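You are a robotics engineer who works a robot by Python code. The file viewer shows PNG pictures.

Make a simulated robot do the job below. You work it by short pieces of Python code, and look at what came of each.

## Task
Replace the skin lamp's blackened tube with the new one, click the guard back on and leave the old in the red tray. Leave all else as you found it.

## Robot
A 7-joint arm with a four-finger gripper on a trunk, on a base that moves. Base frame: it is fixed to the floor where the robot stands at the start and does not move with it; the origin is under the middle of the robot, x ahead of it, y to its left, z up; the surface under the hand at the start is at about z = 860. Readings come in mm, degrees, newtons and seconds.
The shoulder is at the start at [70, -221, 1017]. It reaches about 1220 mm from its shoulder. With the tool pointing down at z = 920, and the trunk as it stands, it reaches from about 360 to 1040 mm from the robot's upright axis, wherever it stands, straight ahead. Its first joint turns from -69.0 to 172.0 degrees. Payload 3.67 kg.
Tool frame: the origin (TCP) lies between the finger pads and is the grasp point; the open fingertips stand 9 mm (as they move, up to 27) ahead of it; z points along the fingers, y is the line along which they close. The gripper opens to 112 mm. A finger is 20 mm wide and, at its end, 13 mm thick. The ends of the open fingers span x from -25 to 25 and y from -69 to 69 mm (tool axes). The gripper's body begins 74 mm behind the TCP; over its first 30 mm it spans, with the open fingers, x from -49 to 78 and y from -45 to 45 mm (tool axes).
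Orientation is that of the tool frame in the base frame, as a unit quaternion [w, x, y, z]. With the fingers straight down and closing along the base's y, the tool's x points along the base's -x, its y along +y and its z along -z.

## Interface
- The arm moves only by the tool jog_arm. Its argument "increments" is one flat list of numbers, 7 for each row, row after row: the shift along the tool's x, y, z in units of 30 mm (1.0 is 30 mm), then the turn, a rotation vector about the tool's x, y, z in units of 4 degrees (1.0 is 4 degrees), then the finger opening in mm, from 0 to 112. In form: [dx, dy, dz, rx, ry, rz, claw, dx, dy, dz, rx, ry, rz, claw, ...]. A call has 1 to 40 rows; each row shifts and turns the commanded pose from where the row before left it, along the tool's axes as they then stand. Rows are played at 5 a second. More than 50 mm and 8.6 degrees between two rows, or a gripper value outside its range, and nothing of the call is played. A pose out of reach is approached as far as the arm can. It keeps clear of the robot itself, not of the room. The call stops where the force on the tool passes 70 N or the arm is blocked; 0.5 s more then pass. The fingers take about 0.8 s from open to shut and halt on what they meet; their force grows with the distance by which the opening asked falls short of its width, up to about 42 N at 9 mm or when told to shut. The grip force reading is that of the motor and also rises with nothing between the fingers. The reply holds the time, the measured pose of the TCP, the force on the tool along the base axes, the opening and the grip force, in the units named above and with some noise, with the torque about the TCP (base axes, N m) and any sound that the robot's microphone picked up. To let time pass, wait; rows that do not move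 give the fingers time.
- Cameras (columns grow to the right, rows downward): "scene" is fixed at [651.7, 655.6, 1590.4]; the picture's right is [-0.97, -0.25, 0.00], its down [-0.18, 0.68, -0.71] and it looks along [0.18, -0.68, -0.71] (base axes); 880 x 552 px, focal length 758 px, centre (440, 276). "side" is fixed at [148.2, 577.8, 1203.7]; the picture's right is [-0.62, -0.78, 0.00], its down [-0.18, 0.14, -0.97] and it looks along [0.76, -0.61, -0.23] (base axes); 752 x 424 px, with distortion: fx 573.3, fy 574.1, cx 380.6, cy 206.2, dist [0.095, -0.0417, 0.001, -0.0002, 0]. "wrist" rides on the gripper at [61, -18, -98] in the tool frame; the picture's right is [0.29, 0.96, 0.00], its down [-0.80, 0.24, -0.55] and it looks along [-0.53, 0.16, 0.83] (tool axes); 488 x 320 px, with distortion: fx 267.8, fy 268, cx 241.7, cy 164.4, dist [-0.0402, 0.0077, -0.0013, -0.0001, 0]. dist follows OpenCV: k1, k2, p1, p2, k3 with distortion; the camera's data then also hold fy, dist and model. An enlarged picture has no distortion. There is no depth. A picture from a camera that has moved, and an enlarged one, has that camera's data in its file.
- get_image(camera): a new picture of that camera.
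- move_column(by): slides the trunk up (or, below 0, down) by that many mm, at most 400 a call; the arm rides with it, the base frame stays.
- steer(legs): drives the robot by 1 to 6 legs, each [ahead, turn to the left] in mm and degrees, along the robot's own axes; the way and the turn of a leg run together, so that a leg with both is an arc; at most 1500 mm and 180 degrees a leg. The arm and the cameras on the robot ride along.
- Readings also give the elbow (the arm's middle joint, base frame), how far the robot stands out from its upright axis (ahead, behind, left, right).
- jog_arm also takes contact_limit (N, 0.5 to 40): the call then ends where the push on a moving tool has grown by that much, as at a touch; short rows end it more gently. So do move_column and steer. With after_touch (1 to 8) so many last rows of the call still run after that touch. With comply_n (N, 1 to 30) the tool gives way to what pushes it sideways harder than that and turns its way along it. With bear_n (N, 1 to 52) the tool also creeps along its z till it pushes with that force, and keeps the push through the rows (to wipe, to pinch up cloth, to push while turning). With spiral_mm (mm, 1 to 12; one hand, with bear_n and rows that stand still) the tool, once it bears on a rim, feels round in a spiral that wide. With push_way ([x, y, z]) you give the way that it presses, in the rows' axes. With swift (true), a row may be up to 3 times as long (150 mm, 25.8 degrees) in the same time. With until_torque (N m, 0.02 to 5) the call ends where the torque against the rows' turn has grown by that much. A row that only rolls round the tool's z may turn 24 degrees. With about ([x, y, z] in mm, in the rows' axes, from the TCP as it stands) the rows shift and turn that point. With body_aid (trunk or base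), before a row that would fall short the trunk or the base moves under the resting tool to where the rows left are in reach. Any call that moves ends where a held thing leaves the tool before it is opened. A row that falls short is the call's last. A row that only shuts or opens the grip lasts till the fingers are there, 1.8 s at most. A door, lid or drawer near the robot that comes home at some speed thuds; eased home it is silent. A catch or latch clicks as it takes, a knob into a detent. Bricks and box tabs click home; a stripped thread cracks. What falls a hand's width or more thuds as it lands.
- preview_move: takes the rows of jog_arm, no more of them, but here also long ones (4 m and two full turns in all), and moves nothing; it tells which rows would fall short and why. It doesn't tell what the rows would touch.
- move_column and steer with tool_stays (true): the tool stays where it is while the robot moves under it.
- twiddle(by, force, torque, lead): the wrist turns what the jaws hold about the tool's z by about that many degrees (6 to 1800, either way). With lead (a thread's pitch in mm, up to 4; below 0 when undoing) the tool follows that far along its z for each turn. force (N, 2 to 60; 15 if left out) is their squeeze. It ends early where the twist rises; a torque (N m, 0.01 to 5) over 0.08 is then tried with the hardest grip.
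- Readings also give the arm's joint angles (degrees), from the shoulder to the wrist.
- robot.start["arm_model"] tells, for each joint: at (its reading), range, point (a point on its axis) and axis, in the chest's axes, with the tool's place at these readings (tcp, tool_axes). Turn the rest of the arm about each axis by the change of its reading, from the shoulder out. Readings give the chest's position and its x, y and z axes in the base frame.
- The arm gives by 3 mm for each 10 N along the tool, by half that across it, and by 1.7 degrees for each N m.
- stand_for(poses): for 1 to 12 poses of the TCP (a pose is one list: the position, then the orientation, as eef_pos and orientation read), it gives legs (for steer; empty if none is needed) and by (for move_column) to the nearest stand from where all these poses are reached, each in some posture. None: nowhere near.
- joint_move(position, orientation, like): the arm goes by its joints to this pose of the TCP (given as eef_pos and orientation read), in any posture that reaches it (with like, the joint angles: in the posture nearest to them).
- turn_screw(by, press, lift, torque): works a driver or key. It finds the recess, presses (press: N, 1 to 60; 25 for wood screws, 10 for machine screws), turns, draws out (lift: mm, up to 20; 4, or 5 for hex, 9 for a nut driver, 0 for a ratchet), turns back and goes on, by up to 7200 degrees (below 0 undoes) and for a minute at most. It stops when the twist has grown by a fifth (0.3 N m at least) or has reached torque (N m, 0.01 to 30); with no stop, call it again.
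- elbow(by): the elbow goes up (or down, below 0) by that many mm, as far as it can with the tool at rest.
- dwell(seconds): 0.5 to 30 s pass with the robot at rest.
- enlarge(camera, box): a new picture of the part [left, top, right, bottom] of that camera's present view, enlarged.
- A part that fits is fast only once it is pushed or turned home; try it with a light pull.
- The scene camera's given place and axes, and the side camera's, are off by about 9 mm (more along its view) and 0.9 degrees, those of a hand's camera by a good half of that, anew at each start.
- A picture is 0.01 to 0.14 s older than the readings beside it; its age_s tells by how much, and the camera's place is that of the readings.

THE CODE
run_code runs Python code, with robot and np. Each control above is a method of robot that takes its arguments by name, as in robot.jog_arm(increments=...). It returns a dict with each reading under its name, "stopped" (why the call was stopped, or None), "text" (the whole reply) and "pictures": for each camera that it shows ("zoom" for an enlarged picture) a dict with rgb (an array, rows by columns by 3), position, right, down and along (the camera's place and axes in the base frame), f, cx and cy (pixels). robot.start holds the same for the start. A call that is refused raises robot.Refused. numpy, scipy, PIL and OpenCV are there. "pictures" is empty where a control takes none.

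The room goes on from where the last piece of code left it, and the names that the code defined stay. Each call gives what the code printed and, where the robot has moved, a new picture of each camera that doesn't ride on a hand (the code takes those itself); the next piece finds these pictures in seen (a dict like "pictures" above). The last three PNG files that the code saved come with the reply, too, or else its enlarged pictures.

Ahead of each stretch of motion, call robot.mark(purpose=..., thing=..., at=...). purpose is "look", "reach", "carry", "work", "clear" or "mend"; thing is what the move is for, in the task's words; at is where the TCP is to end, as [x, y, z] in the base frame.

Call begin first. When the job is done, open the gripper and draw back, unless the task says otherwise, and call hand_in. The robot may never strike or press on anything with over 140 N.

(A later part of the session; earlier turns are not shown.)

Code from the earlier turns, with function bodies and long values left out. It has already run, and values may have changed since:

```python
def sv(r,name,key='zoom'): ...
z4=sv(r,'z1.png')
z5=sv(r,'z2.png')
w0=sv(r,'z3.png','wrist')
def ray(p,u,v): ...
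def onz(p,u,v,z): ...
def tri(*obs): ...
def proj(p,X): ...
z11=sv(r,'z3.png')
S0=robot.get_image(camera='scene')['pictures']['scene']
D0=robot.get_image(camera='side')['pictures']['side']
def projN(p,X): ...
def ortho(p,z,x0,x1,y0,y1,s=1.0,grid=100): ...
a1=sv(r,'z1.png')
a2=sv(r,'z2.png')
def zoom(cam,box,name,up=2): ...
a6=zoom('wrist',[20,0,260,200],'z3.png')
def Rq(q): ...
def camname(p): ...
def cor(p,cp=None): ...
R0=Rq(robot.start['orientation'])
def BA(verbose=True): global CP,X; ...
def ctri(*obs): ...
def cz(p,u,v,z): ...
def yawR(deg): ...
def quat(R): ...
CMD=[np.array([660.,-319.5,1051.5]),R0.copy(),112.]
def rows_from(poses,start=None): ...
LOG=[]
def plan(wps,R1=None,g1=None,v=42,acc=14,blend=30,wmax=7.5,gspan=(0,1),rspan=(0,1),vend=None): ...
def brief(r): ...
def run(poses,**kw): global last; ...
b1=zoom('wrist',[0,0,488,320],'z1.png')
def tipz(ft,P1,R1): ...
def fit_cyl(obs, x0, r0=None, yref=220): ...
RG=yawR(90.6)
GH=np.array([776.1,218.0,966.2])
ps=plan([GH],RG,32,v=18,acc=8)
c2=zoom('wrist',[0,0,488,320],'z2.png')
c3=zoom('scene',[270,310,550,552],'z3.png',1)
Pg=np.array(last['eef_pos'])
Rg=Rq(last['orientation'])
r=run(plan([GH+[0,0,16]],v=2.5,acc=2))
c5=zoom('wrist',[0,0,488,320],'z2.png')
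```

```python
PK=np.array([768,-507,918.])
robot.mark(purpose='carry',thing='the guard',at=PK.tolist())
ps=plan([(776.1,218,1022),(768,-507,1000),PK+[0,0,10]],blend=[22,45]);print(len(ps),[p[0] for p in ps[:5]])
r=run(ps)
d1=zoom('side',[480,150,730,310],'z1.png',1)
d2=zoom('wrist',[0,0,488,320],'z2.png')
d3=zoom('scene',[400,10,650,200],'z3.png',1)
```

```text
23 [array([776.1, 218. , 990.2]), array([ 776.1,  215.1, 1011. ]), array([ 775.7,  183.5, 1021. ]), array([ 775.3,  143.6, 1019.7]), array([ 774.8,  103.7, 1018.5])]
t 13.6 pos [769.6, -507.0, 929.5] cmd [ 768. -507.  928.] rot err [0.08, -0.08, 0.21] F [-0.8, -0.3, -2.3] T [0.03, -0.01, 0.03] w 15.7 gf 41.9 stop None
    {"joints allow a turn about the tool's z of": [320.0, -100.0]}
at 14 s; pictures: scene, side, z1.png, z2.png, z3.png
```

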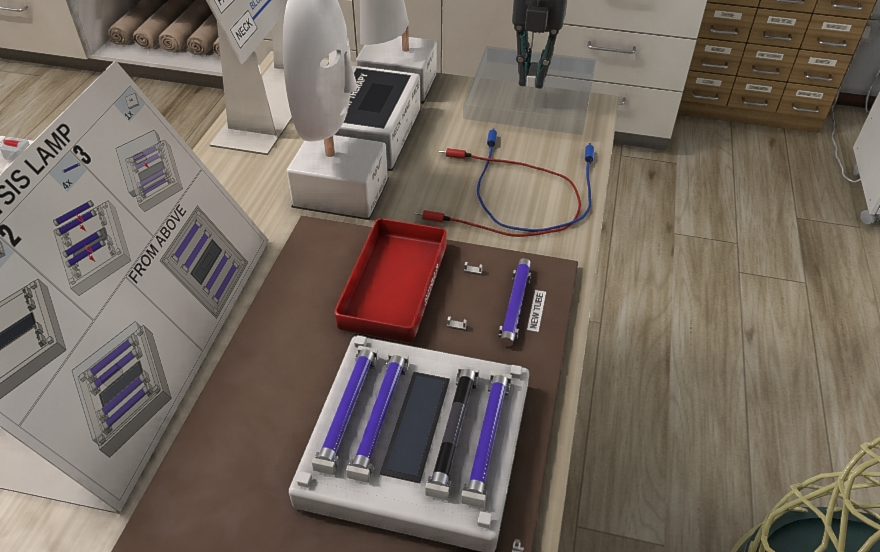

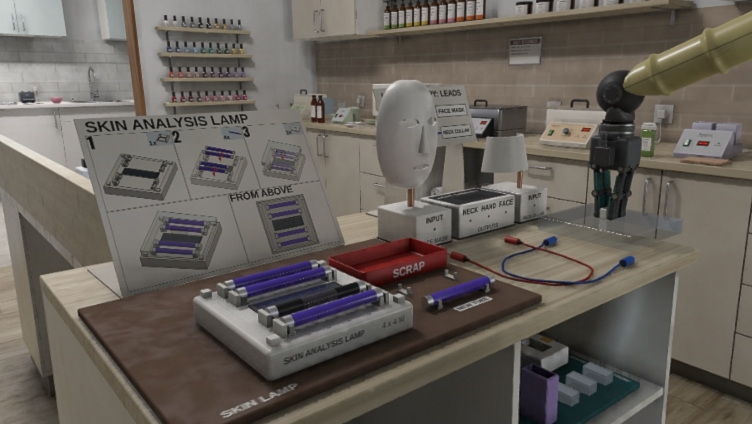

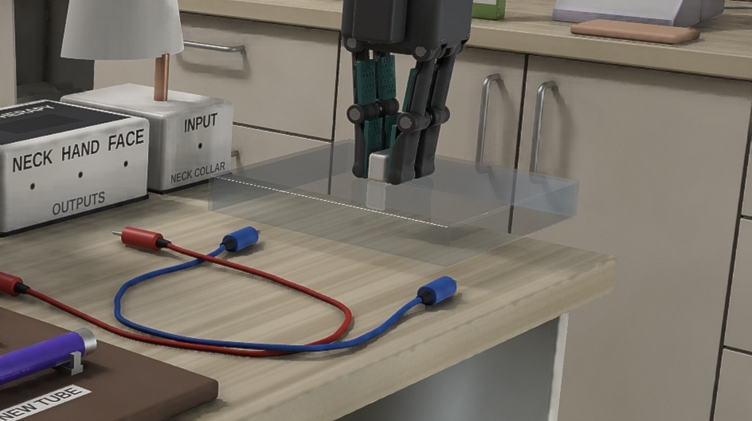

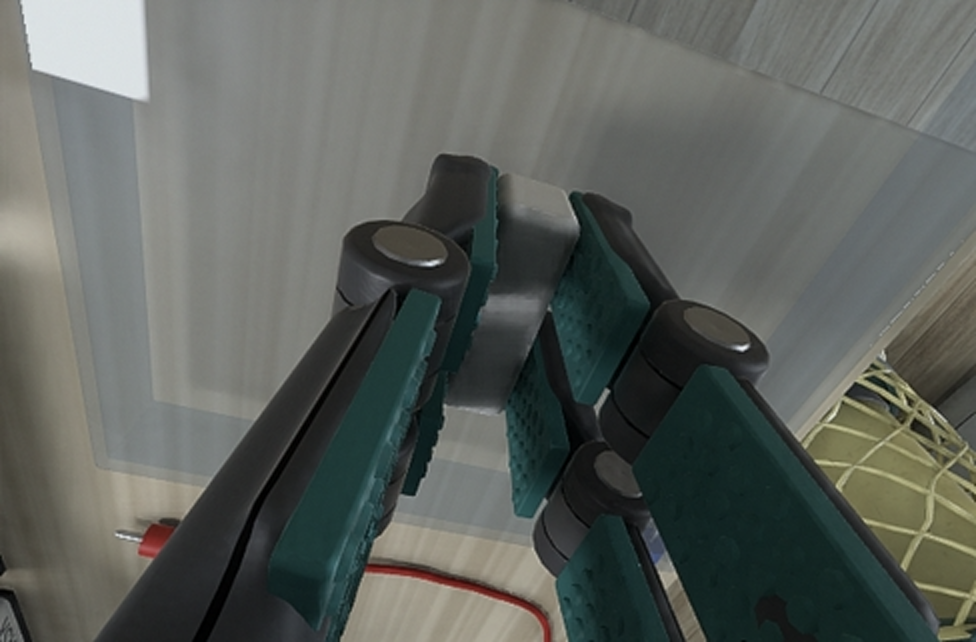

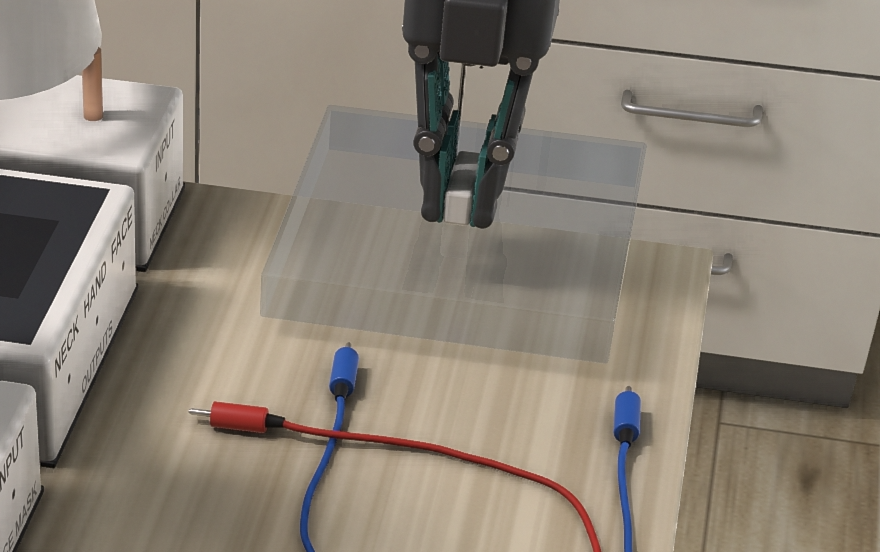

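```python
print(ctri((d3,261,316),(d1,209,208)),ctri((d3,608,362),(d1,447,264)))
r=run(plan([PK+[0,0,-5]],v=2.2,acc=2.5),contact_limit=2.5);print(r['text'])
e1=zoom('scene',[405,350,525,515],'z1.png',1)
e2=zoom('side',[250,270,400,345],'z2.png',1)
e3=zoom('side',[530,180,700,275],'z3.png',1)
```

```text
(array([ 865.6, -404.3,  871.6]), [0.5, 0.5]) (array([ 667. , -406.1,  872.9]), [0.3, 0.3])
t 15.8 pos [768.6, -504.3, 917.7] cmd [ 768.6 -504.3  917.7] rot err [0.0, 0.0, 0.0] F [-0.1, 0.1, 1.0] T [-0.08, -0.12, -0.05] w 15.7 gf 42.2 stop stopped in row 8: the force on the tool changed by as much as was asked; the commanded pose now lies on the row's line, as far along as the tool got
    {"joints allow a turn about the tool's z of": [320.0, -100.0], 'stopped in row 8': "the force on the tool changed by as much as was asked; the commanded pose now lies on the row's line, as far along as the tool got"}
time_s: 15.8
eef_pos: [768.6, -504.3, 917.7]
orientation: [-0.001, 0.712, -0.702, 0.0]
wrist_force: [-0.1, 0.1, 1.0]
torque: [-0.08, -0.12, -0.05]
gripper_width: 15.7
grasp_force: 42.2
joint angles: [145.4, 40.2, 11.8, 89.2, -45.0, -63.9, -81.4]
elbow: [328.9, -549.5, 1327.4]
joints allow a turn about the tool's z of: [320.0, -100.0]
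trunk travel left (down, up): [-465.0, 375.0]
robot x, y, heading: [0.8, 0.0, -0.1]
stands out: [825.0, 280.0, 300.0, 640.0]
chest position: [0.6, -0.7, 1016.6]
chest axes: [[1.0, 0.0, -0.0002], [0.0, 1.0, 0.0007], [0.0002, -0.0007, 1.0]]
stopped in row 8: the force on the tool changed by as much as was asked; the commanded pose now lies on the row's line, as far along as the tool got
at 16 s; pictures: scene, side, z1.png, z2.png, z3.png
```

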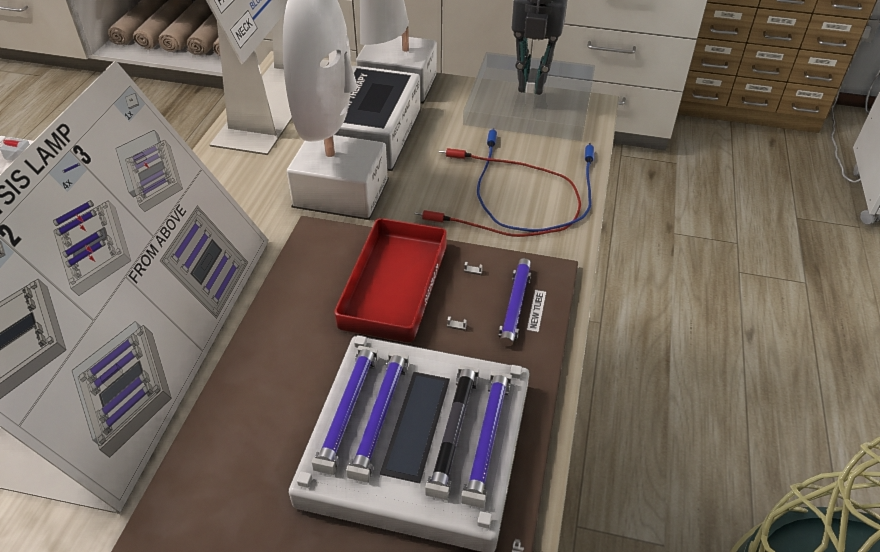

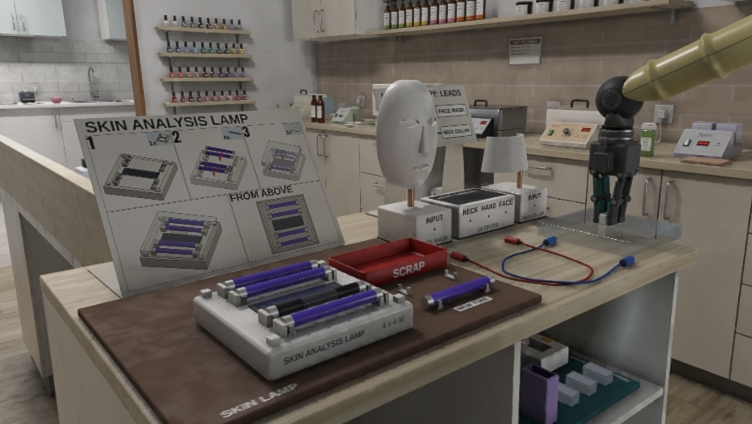

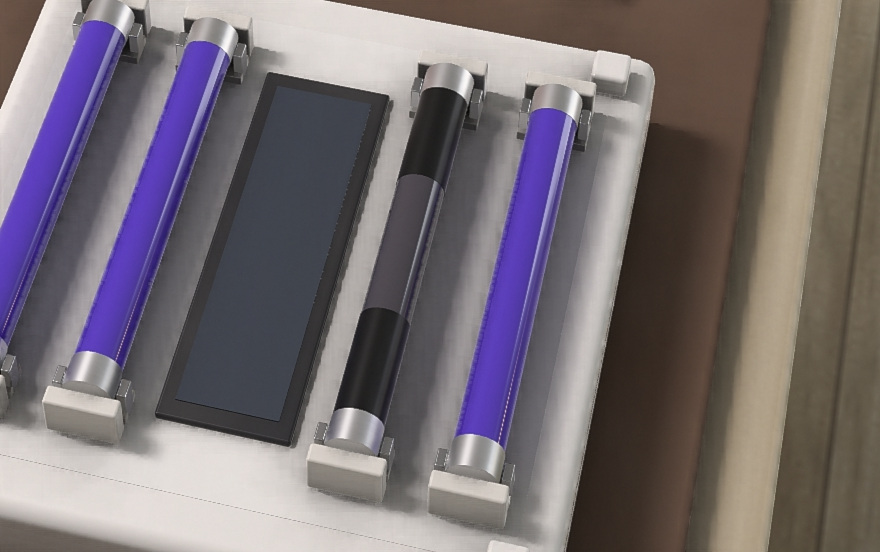

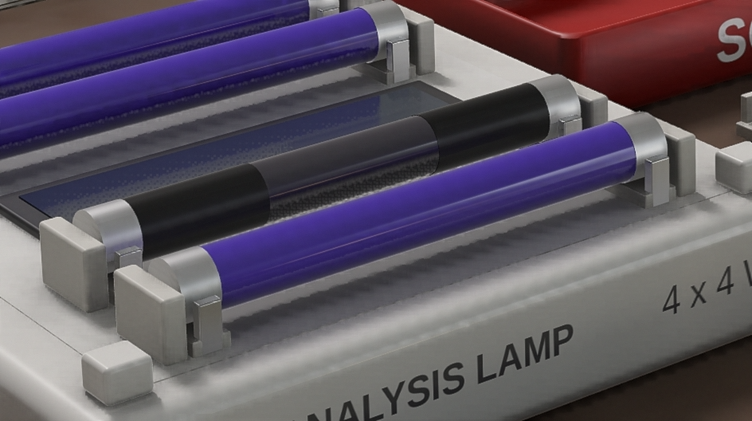

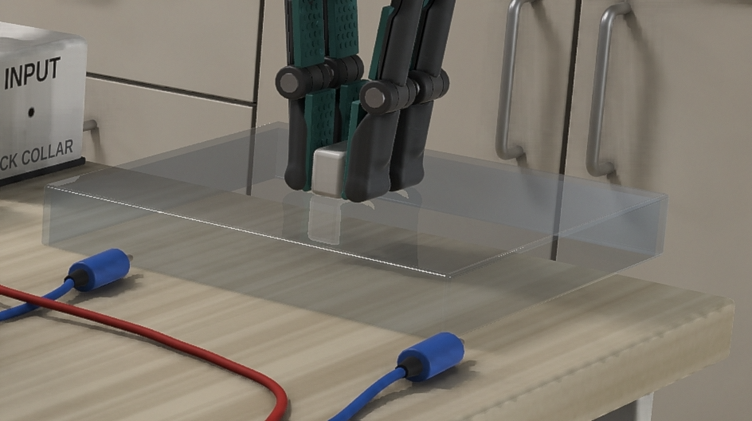

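```python
PKm=np.array(last['eef_pos']);RKm=Rq(last['orientation'])
tipz([(e3,343,199,(-25,7.85))],PKm,RKm); tipz([(c2,571,193,(25,7.85)),(c2,498,170,(25,-7.85)),(c3,459,271,(-25,7.85)),(c3,422,263,(-25,-7.85))],Pg,Rg)
pk0=zoom('scene',[450,30,620,150],'g1.png',1)
CMD[:]=[np.array([768,-507,917.6]),RG,4]
robot.mark(purpose='clear',thing='the guard',at=[768,-507,960])
r=run([(CMD[0],RG,34)])
pk1=zoom('scene',[450,30,620,150],'g2.png',1)
pkw=zoom('wrist',[180,60,360,220],'g3.png')
print(np.abs(pk1['rgb'].astype(float)-pk0['rgb']).mean())
OT=np.array([736.1,218.0,936.])
robot.mark(purpose='reach',thing='the blackened tube',at=(OT+[0,0,30]).tolist())
ps=plan([(768,-507,990),(736.1,218,1005),OT+[0,0,30]],g1=24,blend=[38,30],gspan=(.3,.8));print(len(ps),[p[0] for p in ps[:4]],[p[0] for p in ps[-5:]])
r=run(ps)
f1=zoom('side',[240,235,390,350],'z1.png',1)
f2=zoom('wrist',[130,0,430,260],'z2.png')
f3=zoom('scene',[400,380,530,510],'z3.png',1)
```

```text
1 (-25, 7.85) [-24.5   8.8  28.1]
2 (25, 7.85) [25.3  8.1 29.6]
2 (25, -7.85) [24.9 -8.1 31.5]
0 (-25, 7.85) [-25.    8.   26.1]
0 (-25, -7.85) [-25.3  -8.7  25.3]
t 16.3 pos [768.9, -504.4, 917.3] cmd [ 768.  -507.   917.6] rot err [0.08, -0.08, 0.21] F [-0.3, -0.3, 0.8] T [0.02, 0.0, -0.03] w 33.8 gf 0.0 stop None
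    {'mean force': [-0.26, -0.29, -0.5], "joints allow a turn about the tool's z of": [320.0, -100.0]}
5.4148694828722
23 [array([ 768. , -507. ,  925.6]), array([ 768. , -507. ,  946.9]), array([ 767.5, -495.9,  978.3]), array([ 765.9, -458.6,  990.7])] [array([ 739.5,  140. , 1003.4]), array([ 737.8,  180. , 1004.2]), array([736.4, 211.2, 994. ]), array([736.1, 217.6, 974. ]), array([736.1, 218. , 966. ])]
t 22.0 pos [735.8, 219.6, 968.6] cmd [736.1 218.  966. ] rot err [0.16, 0.0, 0.05] F [-0.7, -0.3, -1.4] T [0.02, 0.02, -0.03] w 23.7 gf 0.0 stop None
    {"joints allow a turn about the tool's z of": [30.0, -150.0]}
at 22 s; pictures: scene, side, z1.png, z2.png, z3.png
```

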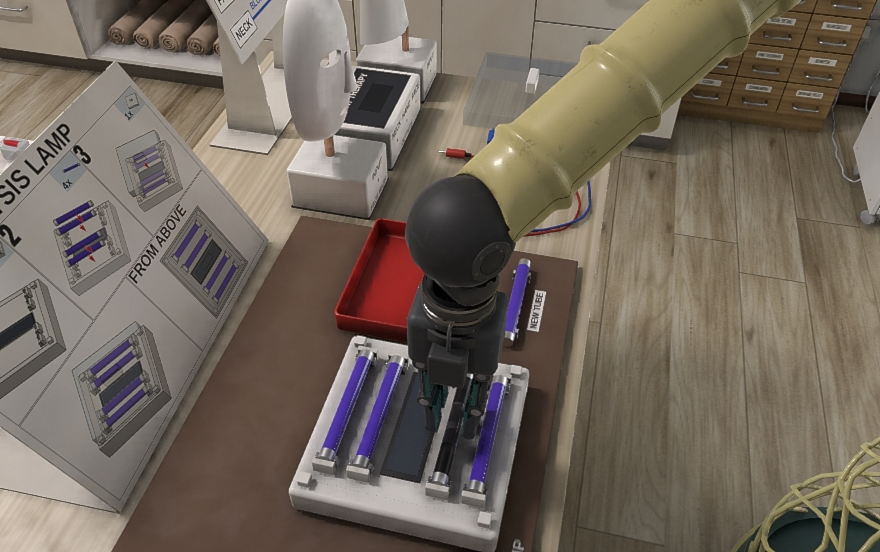

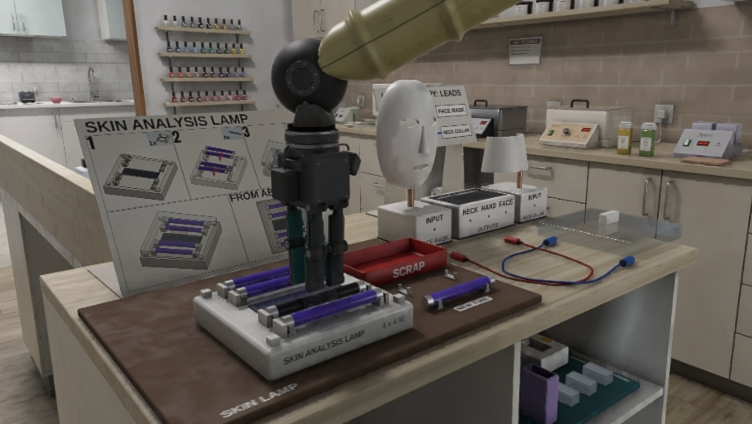

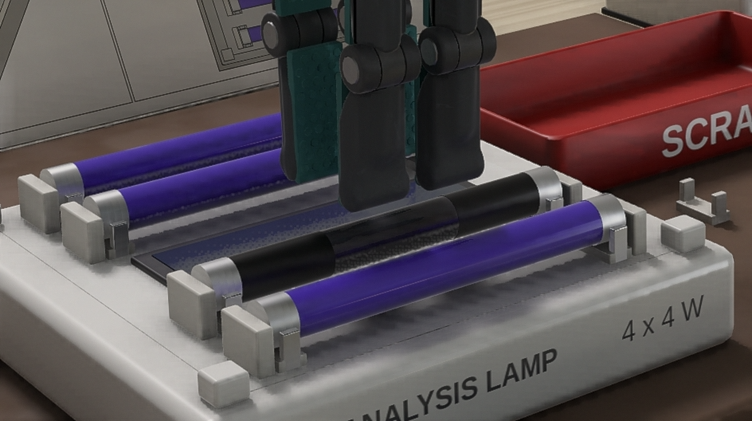

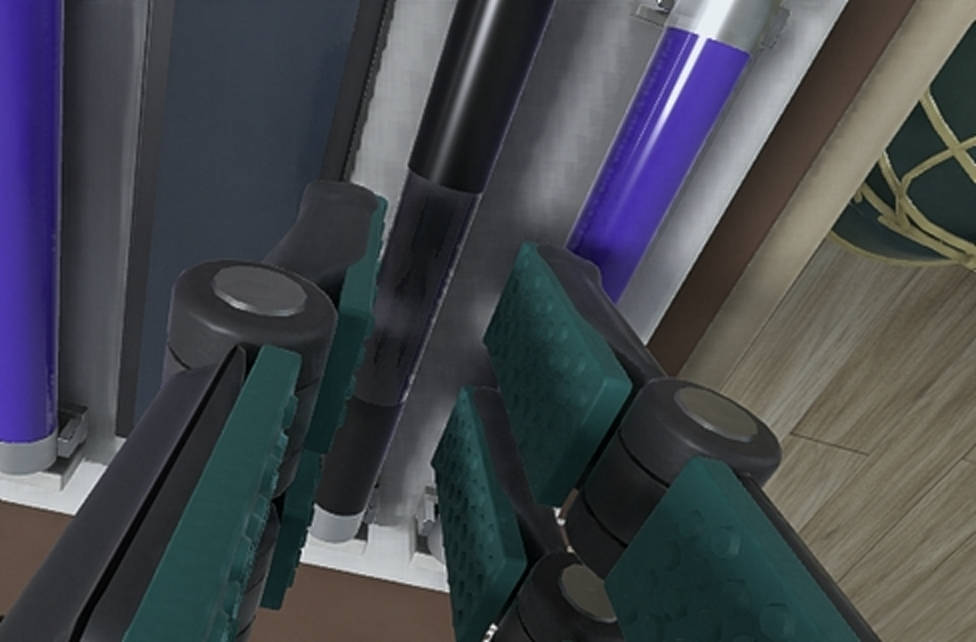

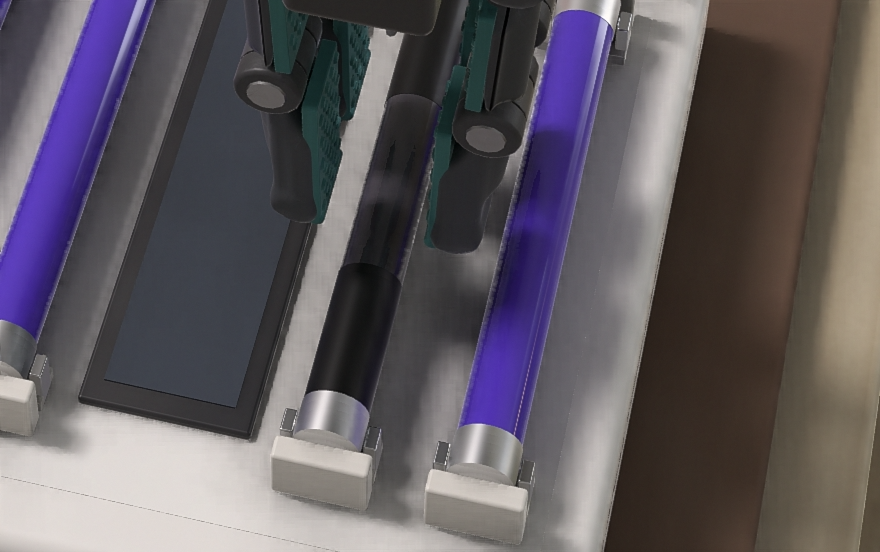

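```python
P2=np.array(last['eef_pos']);R2=Rq(last['orientation'])
CAMOFF=np.array([61.0,-18.6,-98.6])
def toolpose(p):
    Rc=np.stack([p['right'],p['down'],p['along']],1);Rc0=R0.T@np.stack([w0['right'],w0['down'],w0['along']],1)
    Rt=Rc@Rc0.T;return p['position']-Rt@CAMOFF,Rt
print([np.round(Rq(l['orientation']).T@(p['position']-np.array(l['eef_pos'])),1).tolist() for l,p in[(LOG[0],b1),(LOG[1],c2),(LOG[2],c5),(LOG[3],d2),(LOG[-1],f2)]])
print(toolpose(f2)[0])
cw,e=fit_cyl([(f2,409,168),(f2,482,193),(f2,456,0),(f2,554,0),(f2,313,503),(f2,363,515),(f2,403,404)],[736,918,0,0,7.75],r0=7.75);print(cw,e)
cs,e=fit_cyl([(f2,409,168),(f2,482,193),(f2,456,0),(f2,554,0),(f2,313,503),(f2,363,515),(f2,403,404),(f3,303,397),(f3,370,413),(f3,340,270),(f3,401,281),(f3,386,101),(e1,420,92),(e1,468,103),(e2,125,199),(e2,530,82),(e2,270,221),(e2,440,170)],[736,918,0,0,7.75]);print(cs,e)
def oncyl(p,u,v,c,r=7.75,yref=220):
    o,d=ray(cor(p),u,v);c0=np.array([c[0],yref,c[1]]);a=np.array([c[2],1,c[3]]);a/=np.linalg.norm(a)
    M=np.eye(3)-np.outer(a,a);oo=M@(o-c0);dd=M@d
    A,B,C=dd@dd,2*oo@dd,oo@oo-r*r;t=(-B-np.sqrt(max(B*B-4*A*C,0)))/2/A;return o+t*d
for o in[(f2,443,186),(f2,378,404),(f2,337,515),(e1,423,174),(e1,387,307),(e1,445,88),(e1,358,409),(e2,430,127),(e2,263,180),(e2,543,94),(e2,137,214)]: print(camname(o[0]),oncyl(*o,cs))
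tipz([(f3,320,222,(-25,-11.85)),(f3,425,245,(-25,11.85)),(f2,524,242,(25,11.85)),(f2,483,341,(5,11.85)),(f1,299,184,(-25,-11.85))],P2,R2)
```

```text
[[61.4, -19.1, -98.4], [62.0, -19.3, -98.0], [61.6, -19.3, -97.2], [60.5, -17.9, -97.6], [61.8, -18.3, -97.1]]
[735.6 218.9 967.2]
[734.7269, 910.1353, -0.0245, -0.0187, 7.75] [ 0.1  0.2  0.4  0.5 -0.6 -0.3 -0.4 -0.4]
[736.2543, 919.2397, -0.0157, 0.003, 7.4958] [-0.2 -0.1  0.4  0.1 -1.3 -0.2 -0.4  0.8  0.1  0.1 -0.4 -0.   0.3  0.7
 -0.2  0.1  0.   0.1  0.1]
2 [737.9 192.1 926.8]
2 [735.6 240.7 927. ]
2 [735.8 275.4 927.1]
0 [735.8 193.1 926.9]
0 [735.5 242.9 927. ]
0 [736.5 158.5 926.8]
0 [735.6 278.5 927.2]
1 [732.  193.2 925.4]
1 [730.4 243.2 924.7]
1 [732.6 157.3 925.3]
1 [730.3 277.6 925.3]
0 (-25, -11.85) [-25.1 -12.4  26.2]
0 (-25, 11.85) [-24.8  12.7  27.2]
2 (25, 11.85) [25.7 12.5 29.1]
2 (5, 11.85) [ 5.7 12.9 29.8]
1 (-25, -11.85) [-24.7 -11.7  27.8]
at 22 s; pictures: none, as the robot has not moved
```

```python
CAMOFF=np.array([61.3,-18.8,-97.9])
CMD[0]=np.array([736.0,219.0,967.5])
OT=np.array([736.2,217.8,938.5])
robot.mark(purpose='reach',thing='the blackened tube',at=OT.tolist())
r=run(plan([OT],v=9,acc=5)+[(OT,RG,9)])
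Po=np.array(last['eef_pos']);Ro=Rq(last['orientation'])
h1=zoom('side',[240,235,390,350],'z1.png',1)
h2=zoom('wrist',[130,0,430,260],'z2.png');print(toolpose(h2)[0])
h3=zoom('scene',[400,380,530,510],'z3.png',1)
hw=robot.get_image(camera='wrist')['pictures']['wrist']
```

```text
t 24.1 pos [736.3, 218.2, 937.8] cmd [736.2 217.8 938.5] rot err [0.16, 0.0, 0.05] F [-0.8, -0.8, 3.4] T [-0.05, 0.0, -0.01] w 15.5 gf 21.3 stop None
    {"joints allow a turn about the tool's z of": [30.0, -150.0]}
[735.5 217.8 938.8]
at 24 s; pictures: scene, side, z1.png, z2.png, z3.png
```

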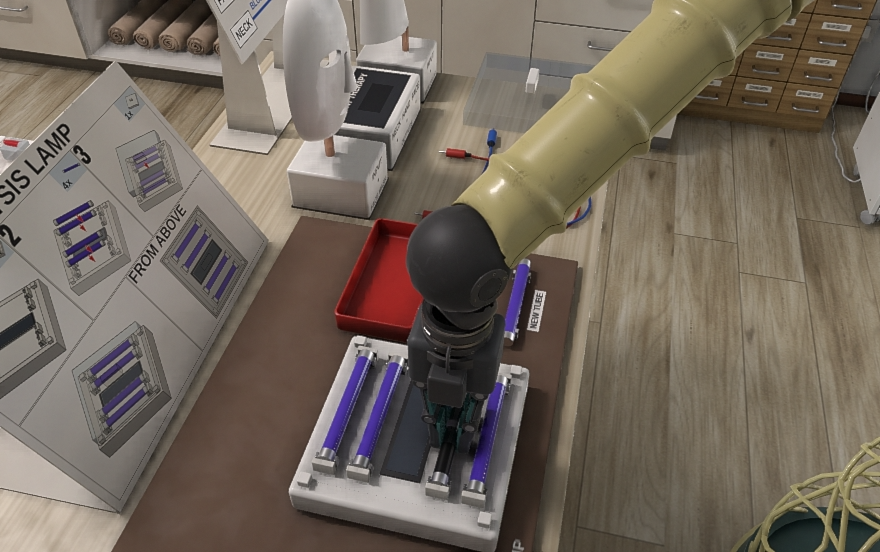

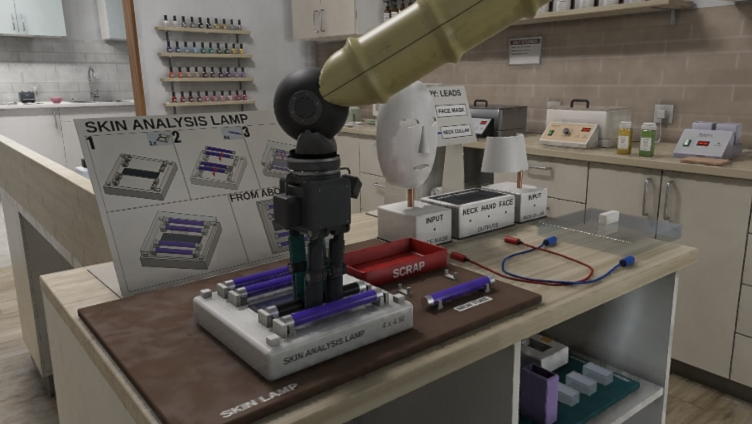

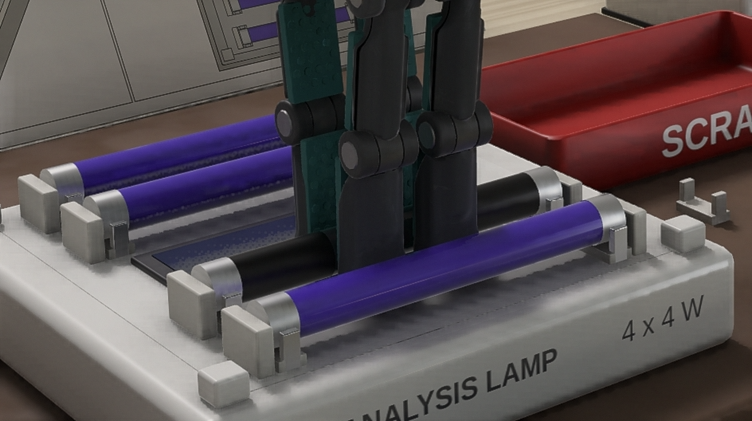

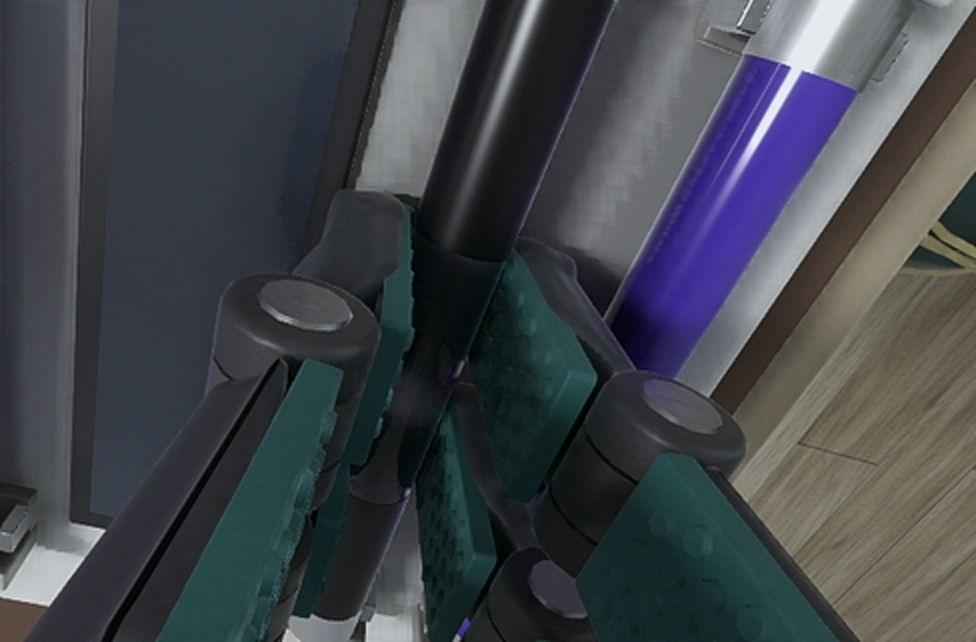

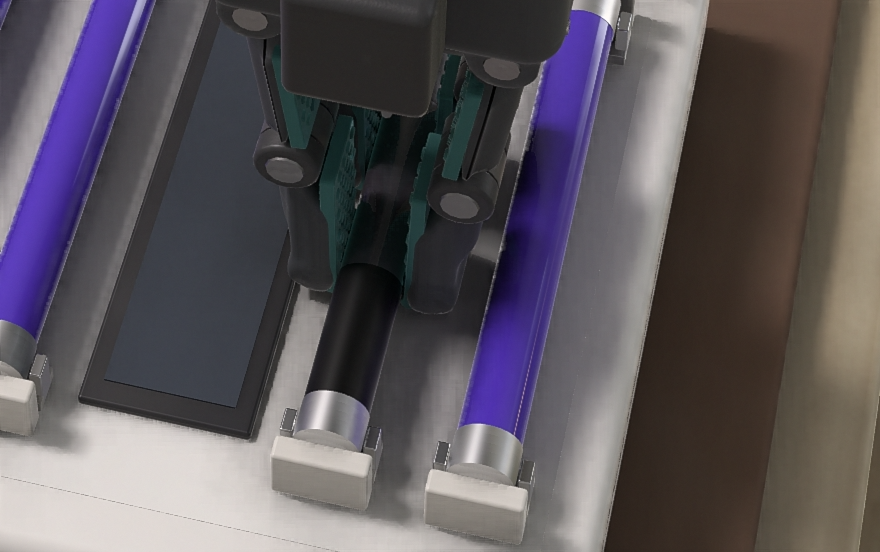

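```python
robot.mark(purpose='work',thing='the blackened tube',at=(OT+[0,0,18]).tolist())
r=run(plan([OT+[0,0,18]],v=2.8,acc=2))
Po2=np.array(last['eef_pos']);Ro2=Rq(last['orientation'])
i1=zoom('side',[240,235,390,350],'z1.png',1)
i2=zoom('wrist',[130,0,430,260],'z2.png');print(toolpose(i2)[0])
i3=zoom('scene',[400,380,530,510],'z3.png',1)
iw=robot.get_image(camera='wrist')['pictures']['wrist']
i4=zoom('wrist',[160,200,280,290],'g4.png')
```

```text
t 26.0 pos [735.6, 218.3, 955.2] cmd [736.2 217.8 956.5] rot err [0.16, 0.16, 0.05] F [-0.4, -0.1, -1.0] T [0.01, 0.02, 0.0] w 15.5 gf 21.4 stop None
    {"joints allow a turn about the tool's z of": [30.0, -150.0], 'heard': 'pop'}
[735.9 216.6 955. ]
at 26 s; pictures: scene, side, z2.png, z3.png, g4.png
```

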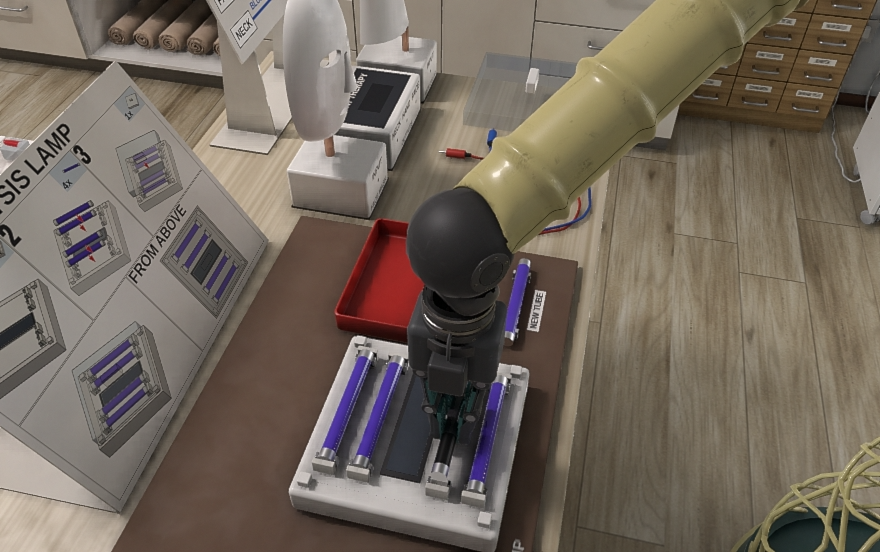

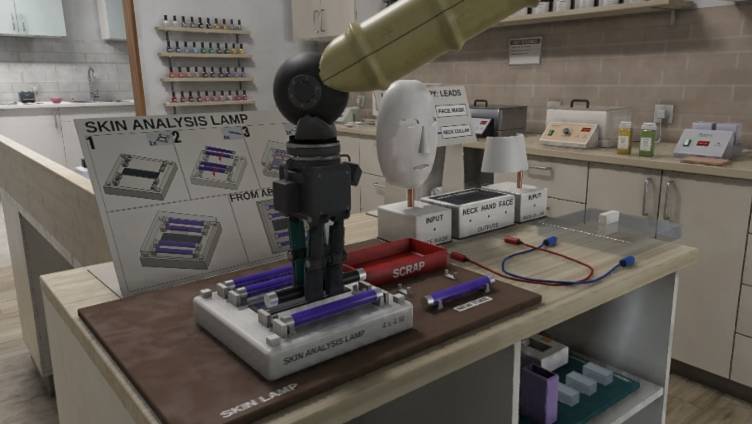

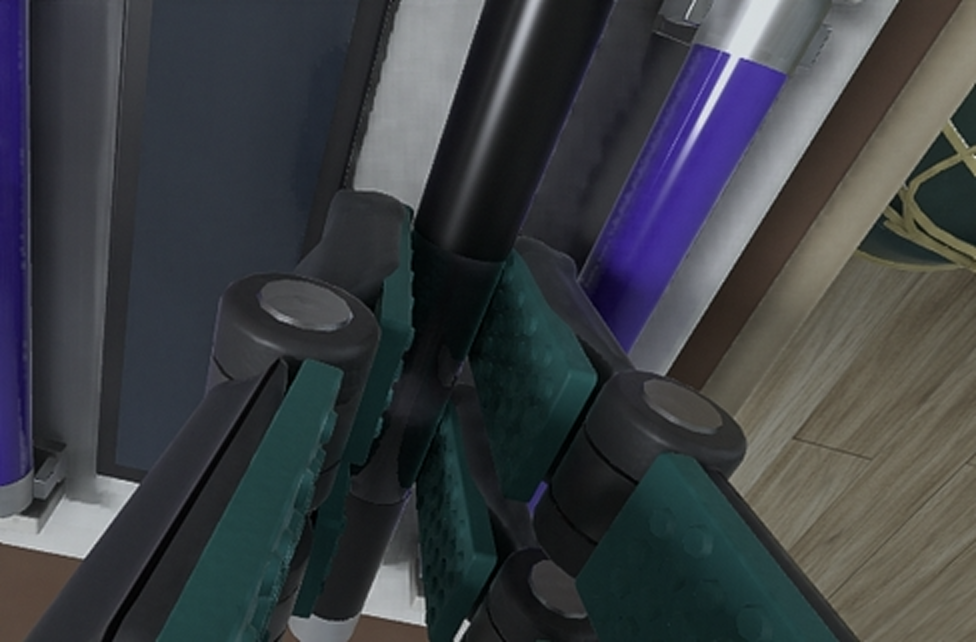

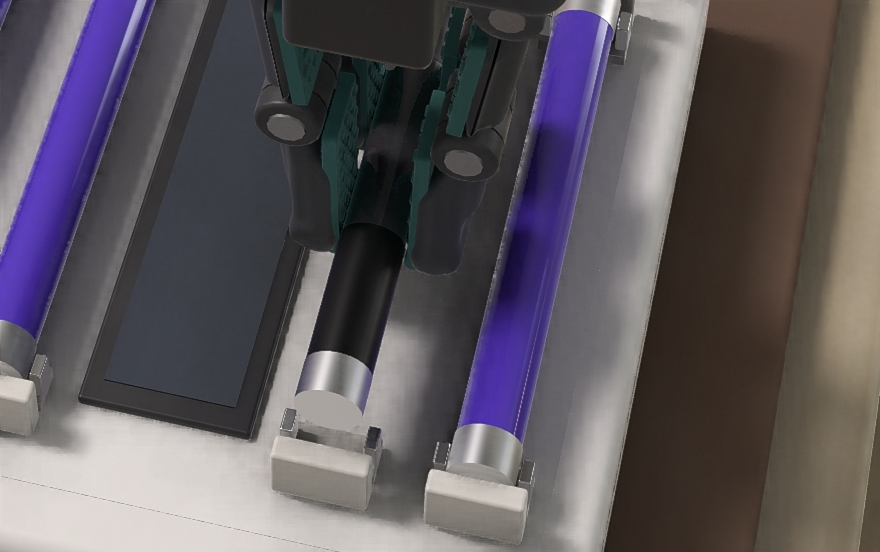

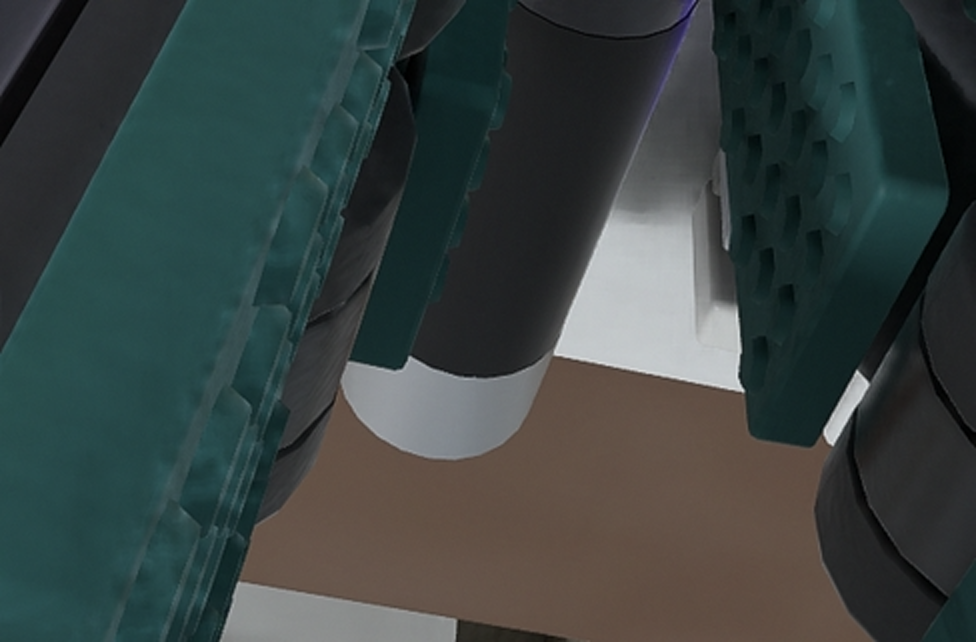

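```python
rim=np.array([cz(z11,u,v,905.5) for u,v in[(355,68),(619,108),(492,493),(188,432)]]);print(rim,rim.mean(0))
TR=np.array([rim[:,0].mean(),rim[:,1].mean(),901.])
robot.mark(purpose='carry',thing='the blackened tube',at=TR.tolist())
ps=plan([(736.2,217.8,985),(TR[0],TR[1],975),TR+[0,0,9]],blend=[18,28],v=36,acc=11);print(len(ps),[p[0] for p in ps])
r=run(ps)
r=run(plan([TR+[0,0,-5]],v=2.2,acc=2.5),contact_limit=2.5)
j1=zoom('side',[320,180,500,310],'z1.png',1)
j2=zoom('wrist',[0,0,488,320],'z2.png');print(toolpose(j2)[0])
j3=zoom('scene',[310,200,560,360],'z3.png',1)
```

```text
[[915.8 -90.5 905.5]
 [818.9 -93.  905.5]
 [814.9  90.8 905.5]
 [914.7  90.  905.5]] [866.1  -0.7 905.5]
13 [array([736.2, 217.8, 962.5]), array([738.1, 214.6, 977.7]), array([750.7, 193.4, 983.9]), array([767.5, 165.1, 982.6]), array([784.3, 136.8, 981.3]), array([801.1, 108.6, 980. ]), array([818. ,  80.3, 978.7]), array([834.8,  52. , 977.4]), array([851.6,  23.7, 976.1]), array([864.2,   2.4, 957.9]), array([866.1,  -0.7, 932.1]), array([866.1,  -0.7, 916. ]), array([866.1,  -0.7, 910. ])]
t 29.1 pos [867.6, -1.1, 907.0] cmd [866.1  -0.7 910. ] rot err [0.0, 0.0, 0.05] F [0.0, 0.1, -0.3] T [-0.02, 0.0, -0.04] w 15.5 gf 22.0 stop None
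    {"joints allow a turn about the tool's z of": [130.0, -130.0]}
t 30.4 pos [867.1, -1.3, 902.1] cmd [867.1  -1.3 902.1] rot err [0.0, 0.0, 0.0] F [-0.8, 0.1, 1.6] T [-0.07, -0.01, -0.01] w 15.5 gf 21.8 stop stopped in row 4: the force on the tool changed by as much as was asked; the commanded pose now lies on the row's line, as far along as the tool got
    {"joints allow a turn about the tool's z of": [130.0, -130.0], 'stopped in row 4': "the force on the tool changed by as much as was asked; the commanded pose now lies on the row's line, as far along as the tool got"}
[867.2  -1.2 902.3]
at 30 s; pictures: scene, side, z1.png, z2.png, z3.png
```

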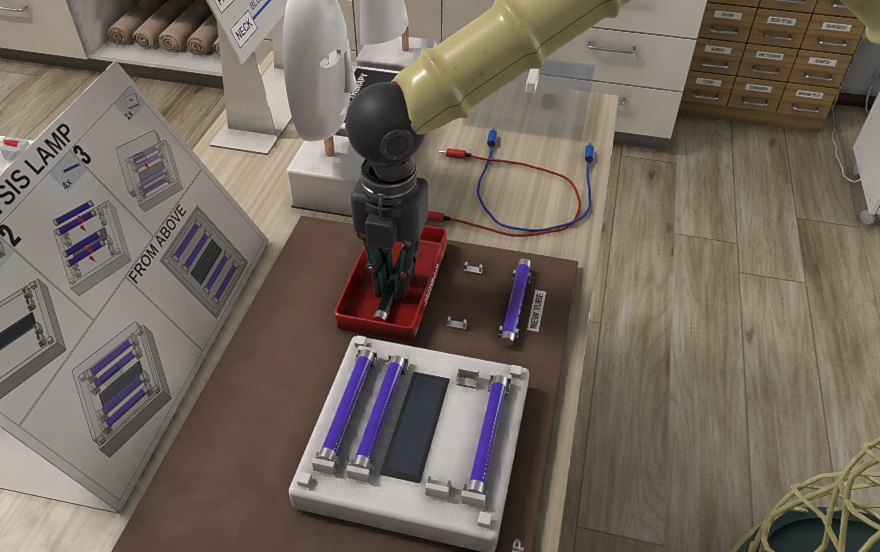

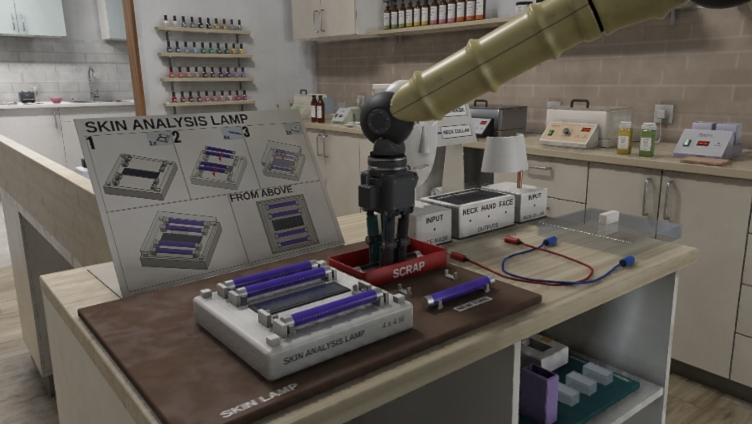

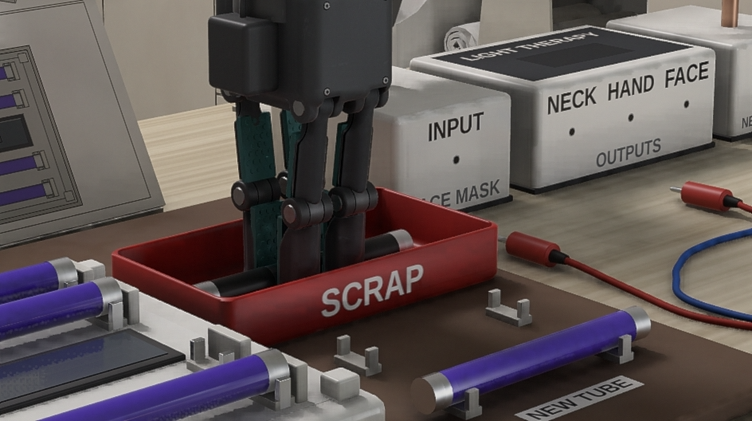

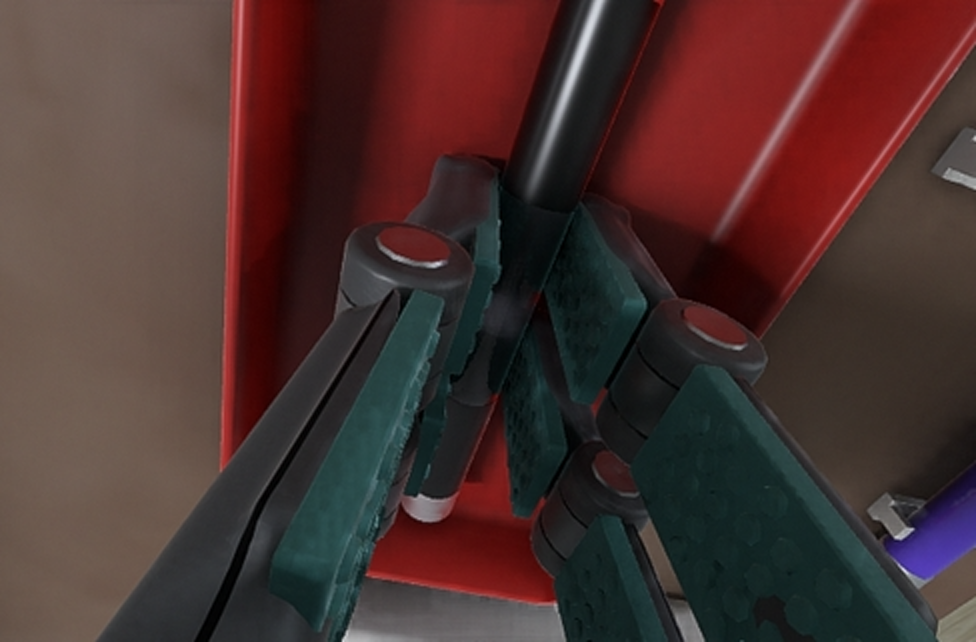

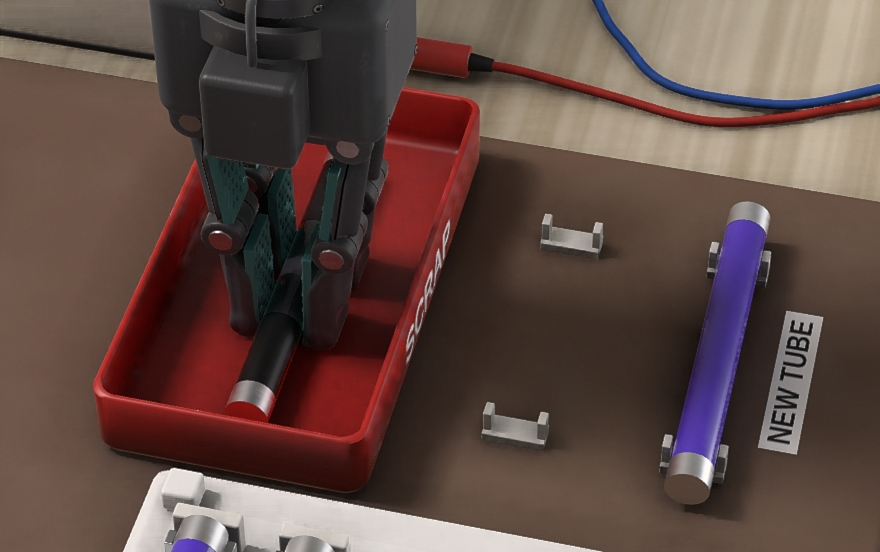

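```python
cn=[707.5,883.2,-0.0105,0]
ys=[oncyl(*o,cn,yref=-5) for o in[(z4,548,108),(z4,477,419),(z5,549,137),(z5,210,255)]];print(ys)
yc=np.mean([y[1] for y in ys]);print(yc)
k1=zoom('scene',[415,460,475,505],'g5.png',1);k2=zoom('scene',[440,358,500,400],'g6.png',1)
CMD[:]=[np.array([866.6,-1.0,902.0]),RG,9]
robot.mark(purpose='clear',thing='the blackened tube',at=[866.6,-1,960])
r=run([(CMD[0]+[0,0,.6],RG,18),(CMD[0]+[0,0,1.5],RG,28)])
NT=np.array([707.5,yc,902.7])
robot.mark(purpose='reach',thing='the new tube',at=(NT+[0,0,28]).tolist())
ps=plan([(866.6,-1,968),(707.5,yc,968),NT+[0,0,28]],g1=30,blend=[24,26],v=36,acc=12);print(len(ps),[p[0] for p in ps])
r=run(ps)
l1=zoom('side',[400,230,530,330],'z1.png',1)
l2=zoom('wrist',[130,0,430,260],'z2.png');print(toolpose(l2)[0])
l3=zoom('scene',[440,230,590,360],'z3.png',1)
```

```text
[array([709.1, -66.6, 890.9]), array([707.6,  53.2, 890.9]), array([703.8, -66.4, 889.6]), array([702. ,  52.8, 889.2])]
-6.777377436871376
t 31.2 pos [867.2, -2.0, 905.3] cmd [866.6  -1.  903.5] rot err [0.08, 0.08, 0.05] F [0.1, -0.1, 0.2] T [0.01, 0.02, -0.02] w 27.6 gf 0.0 stop None
    {"joints allow a turn about the tool's z of": [130.0, -130.0]}
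10 [array([866.6,  -1. , 910.1]), array([866.6,  -1. , 927.8]), array([863.5,  -1.1, 955.9]), array([834.1,  -2.2, 967.9]), array([801. ,  -3.4, 968. ]), array([767.9,  -4.6, 968. ]), array([734.8,  -5.8, 968. ]), array([711.6,  -6.6, 954.4]), array([707.8,  -6.8, 937.3]), array([707.5,  -6.8, 930.7])]
t 33.6 pos [707.2, -6.7, 932.1] cmd [707.5  -6.8 930.7] rot err [-0.08, 0.08, 0.21] F [-0.1, -0.4, 0.3] T [-0.02, 0.03, -0.01] w 30.7 gf 0.0 stop None
    {"joints allow a turn about the tool's z of": [100.0, -150.0]}
[708.3  -7.  932.9]
at 34 s; pictures: scene, side, z1.png, z2.png, z3.png
```

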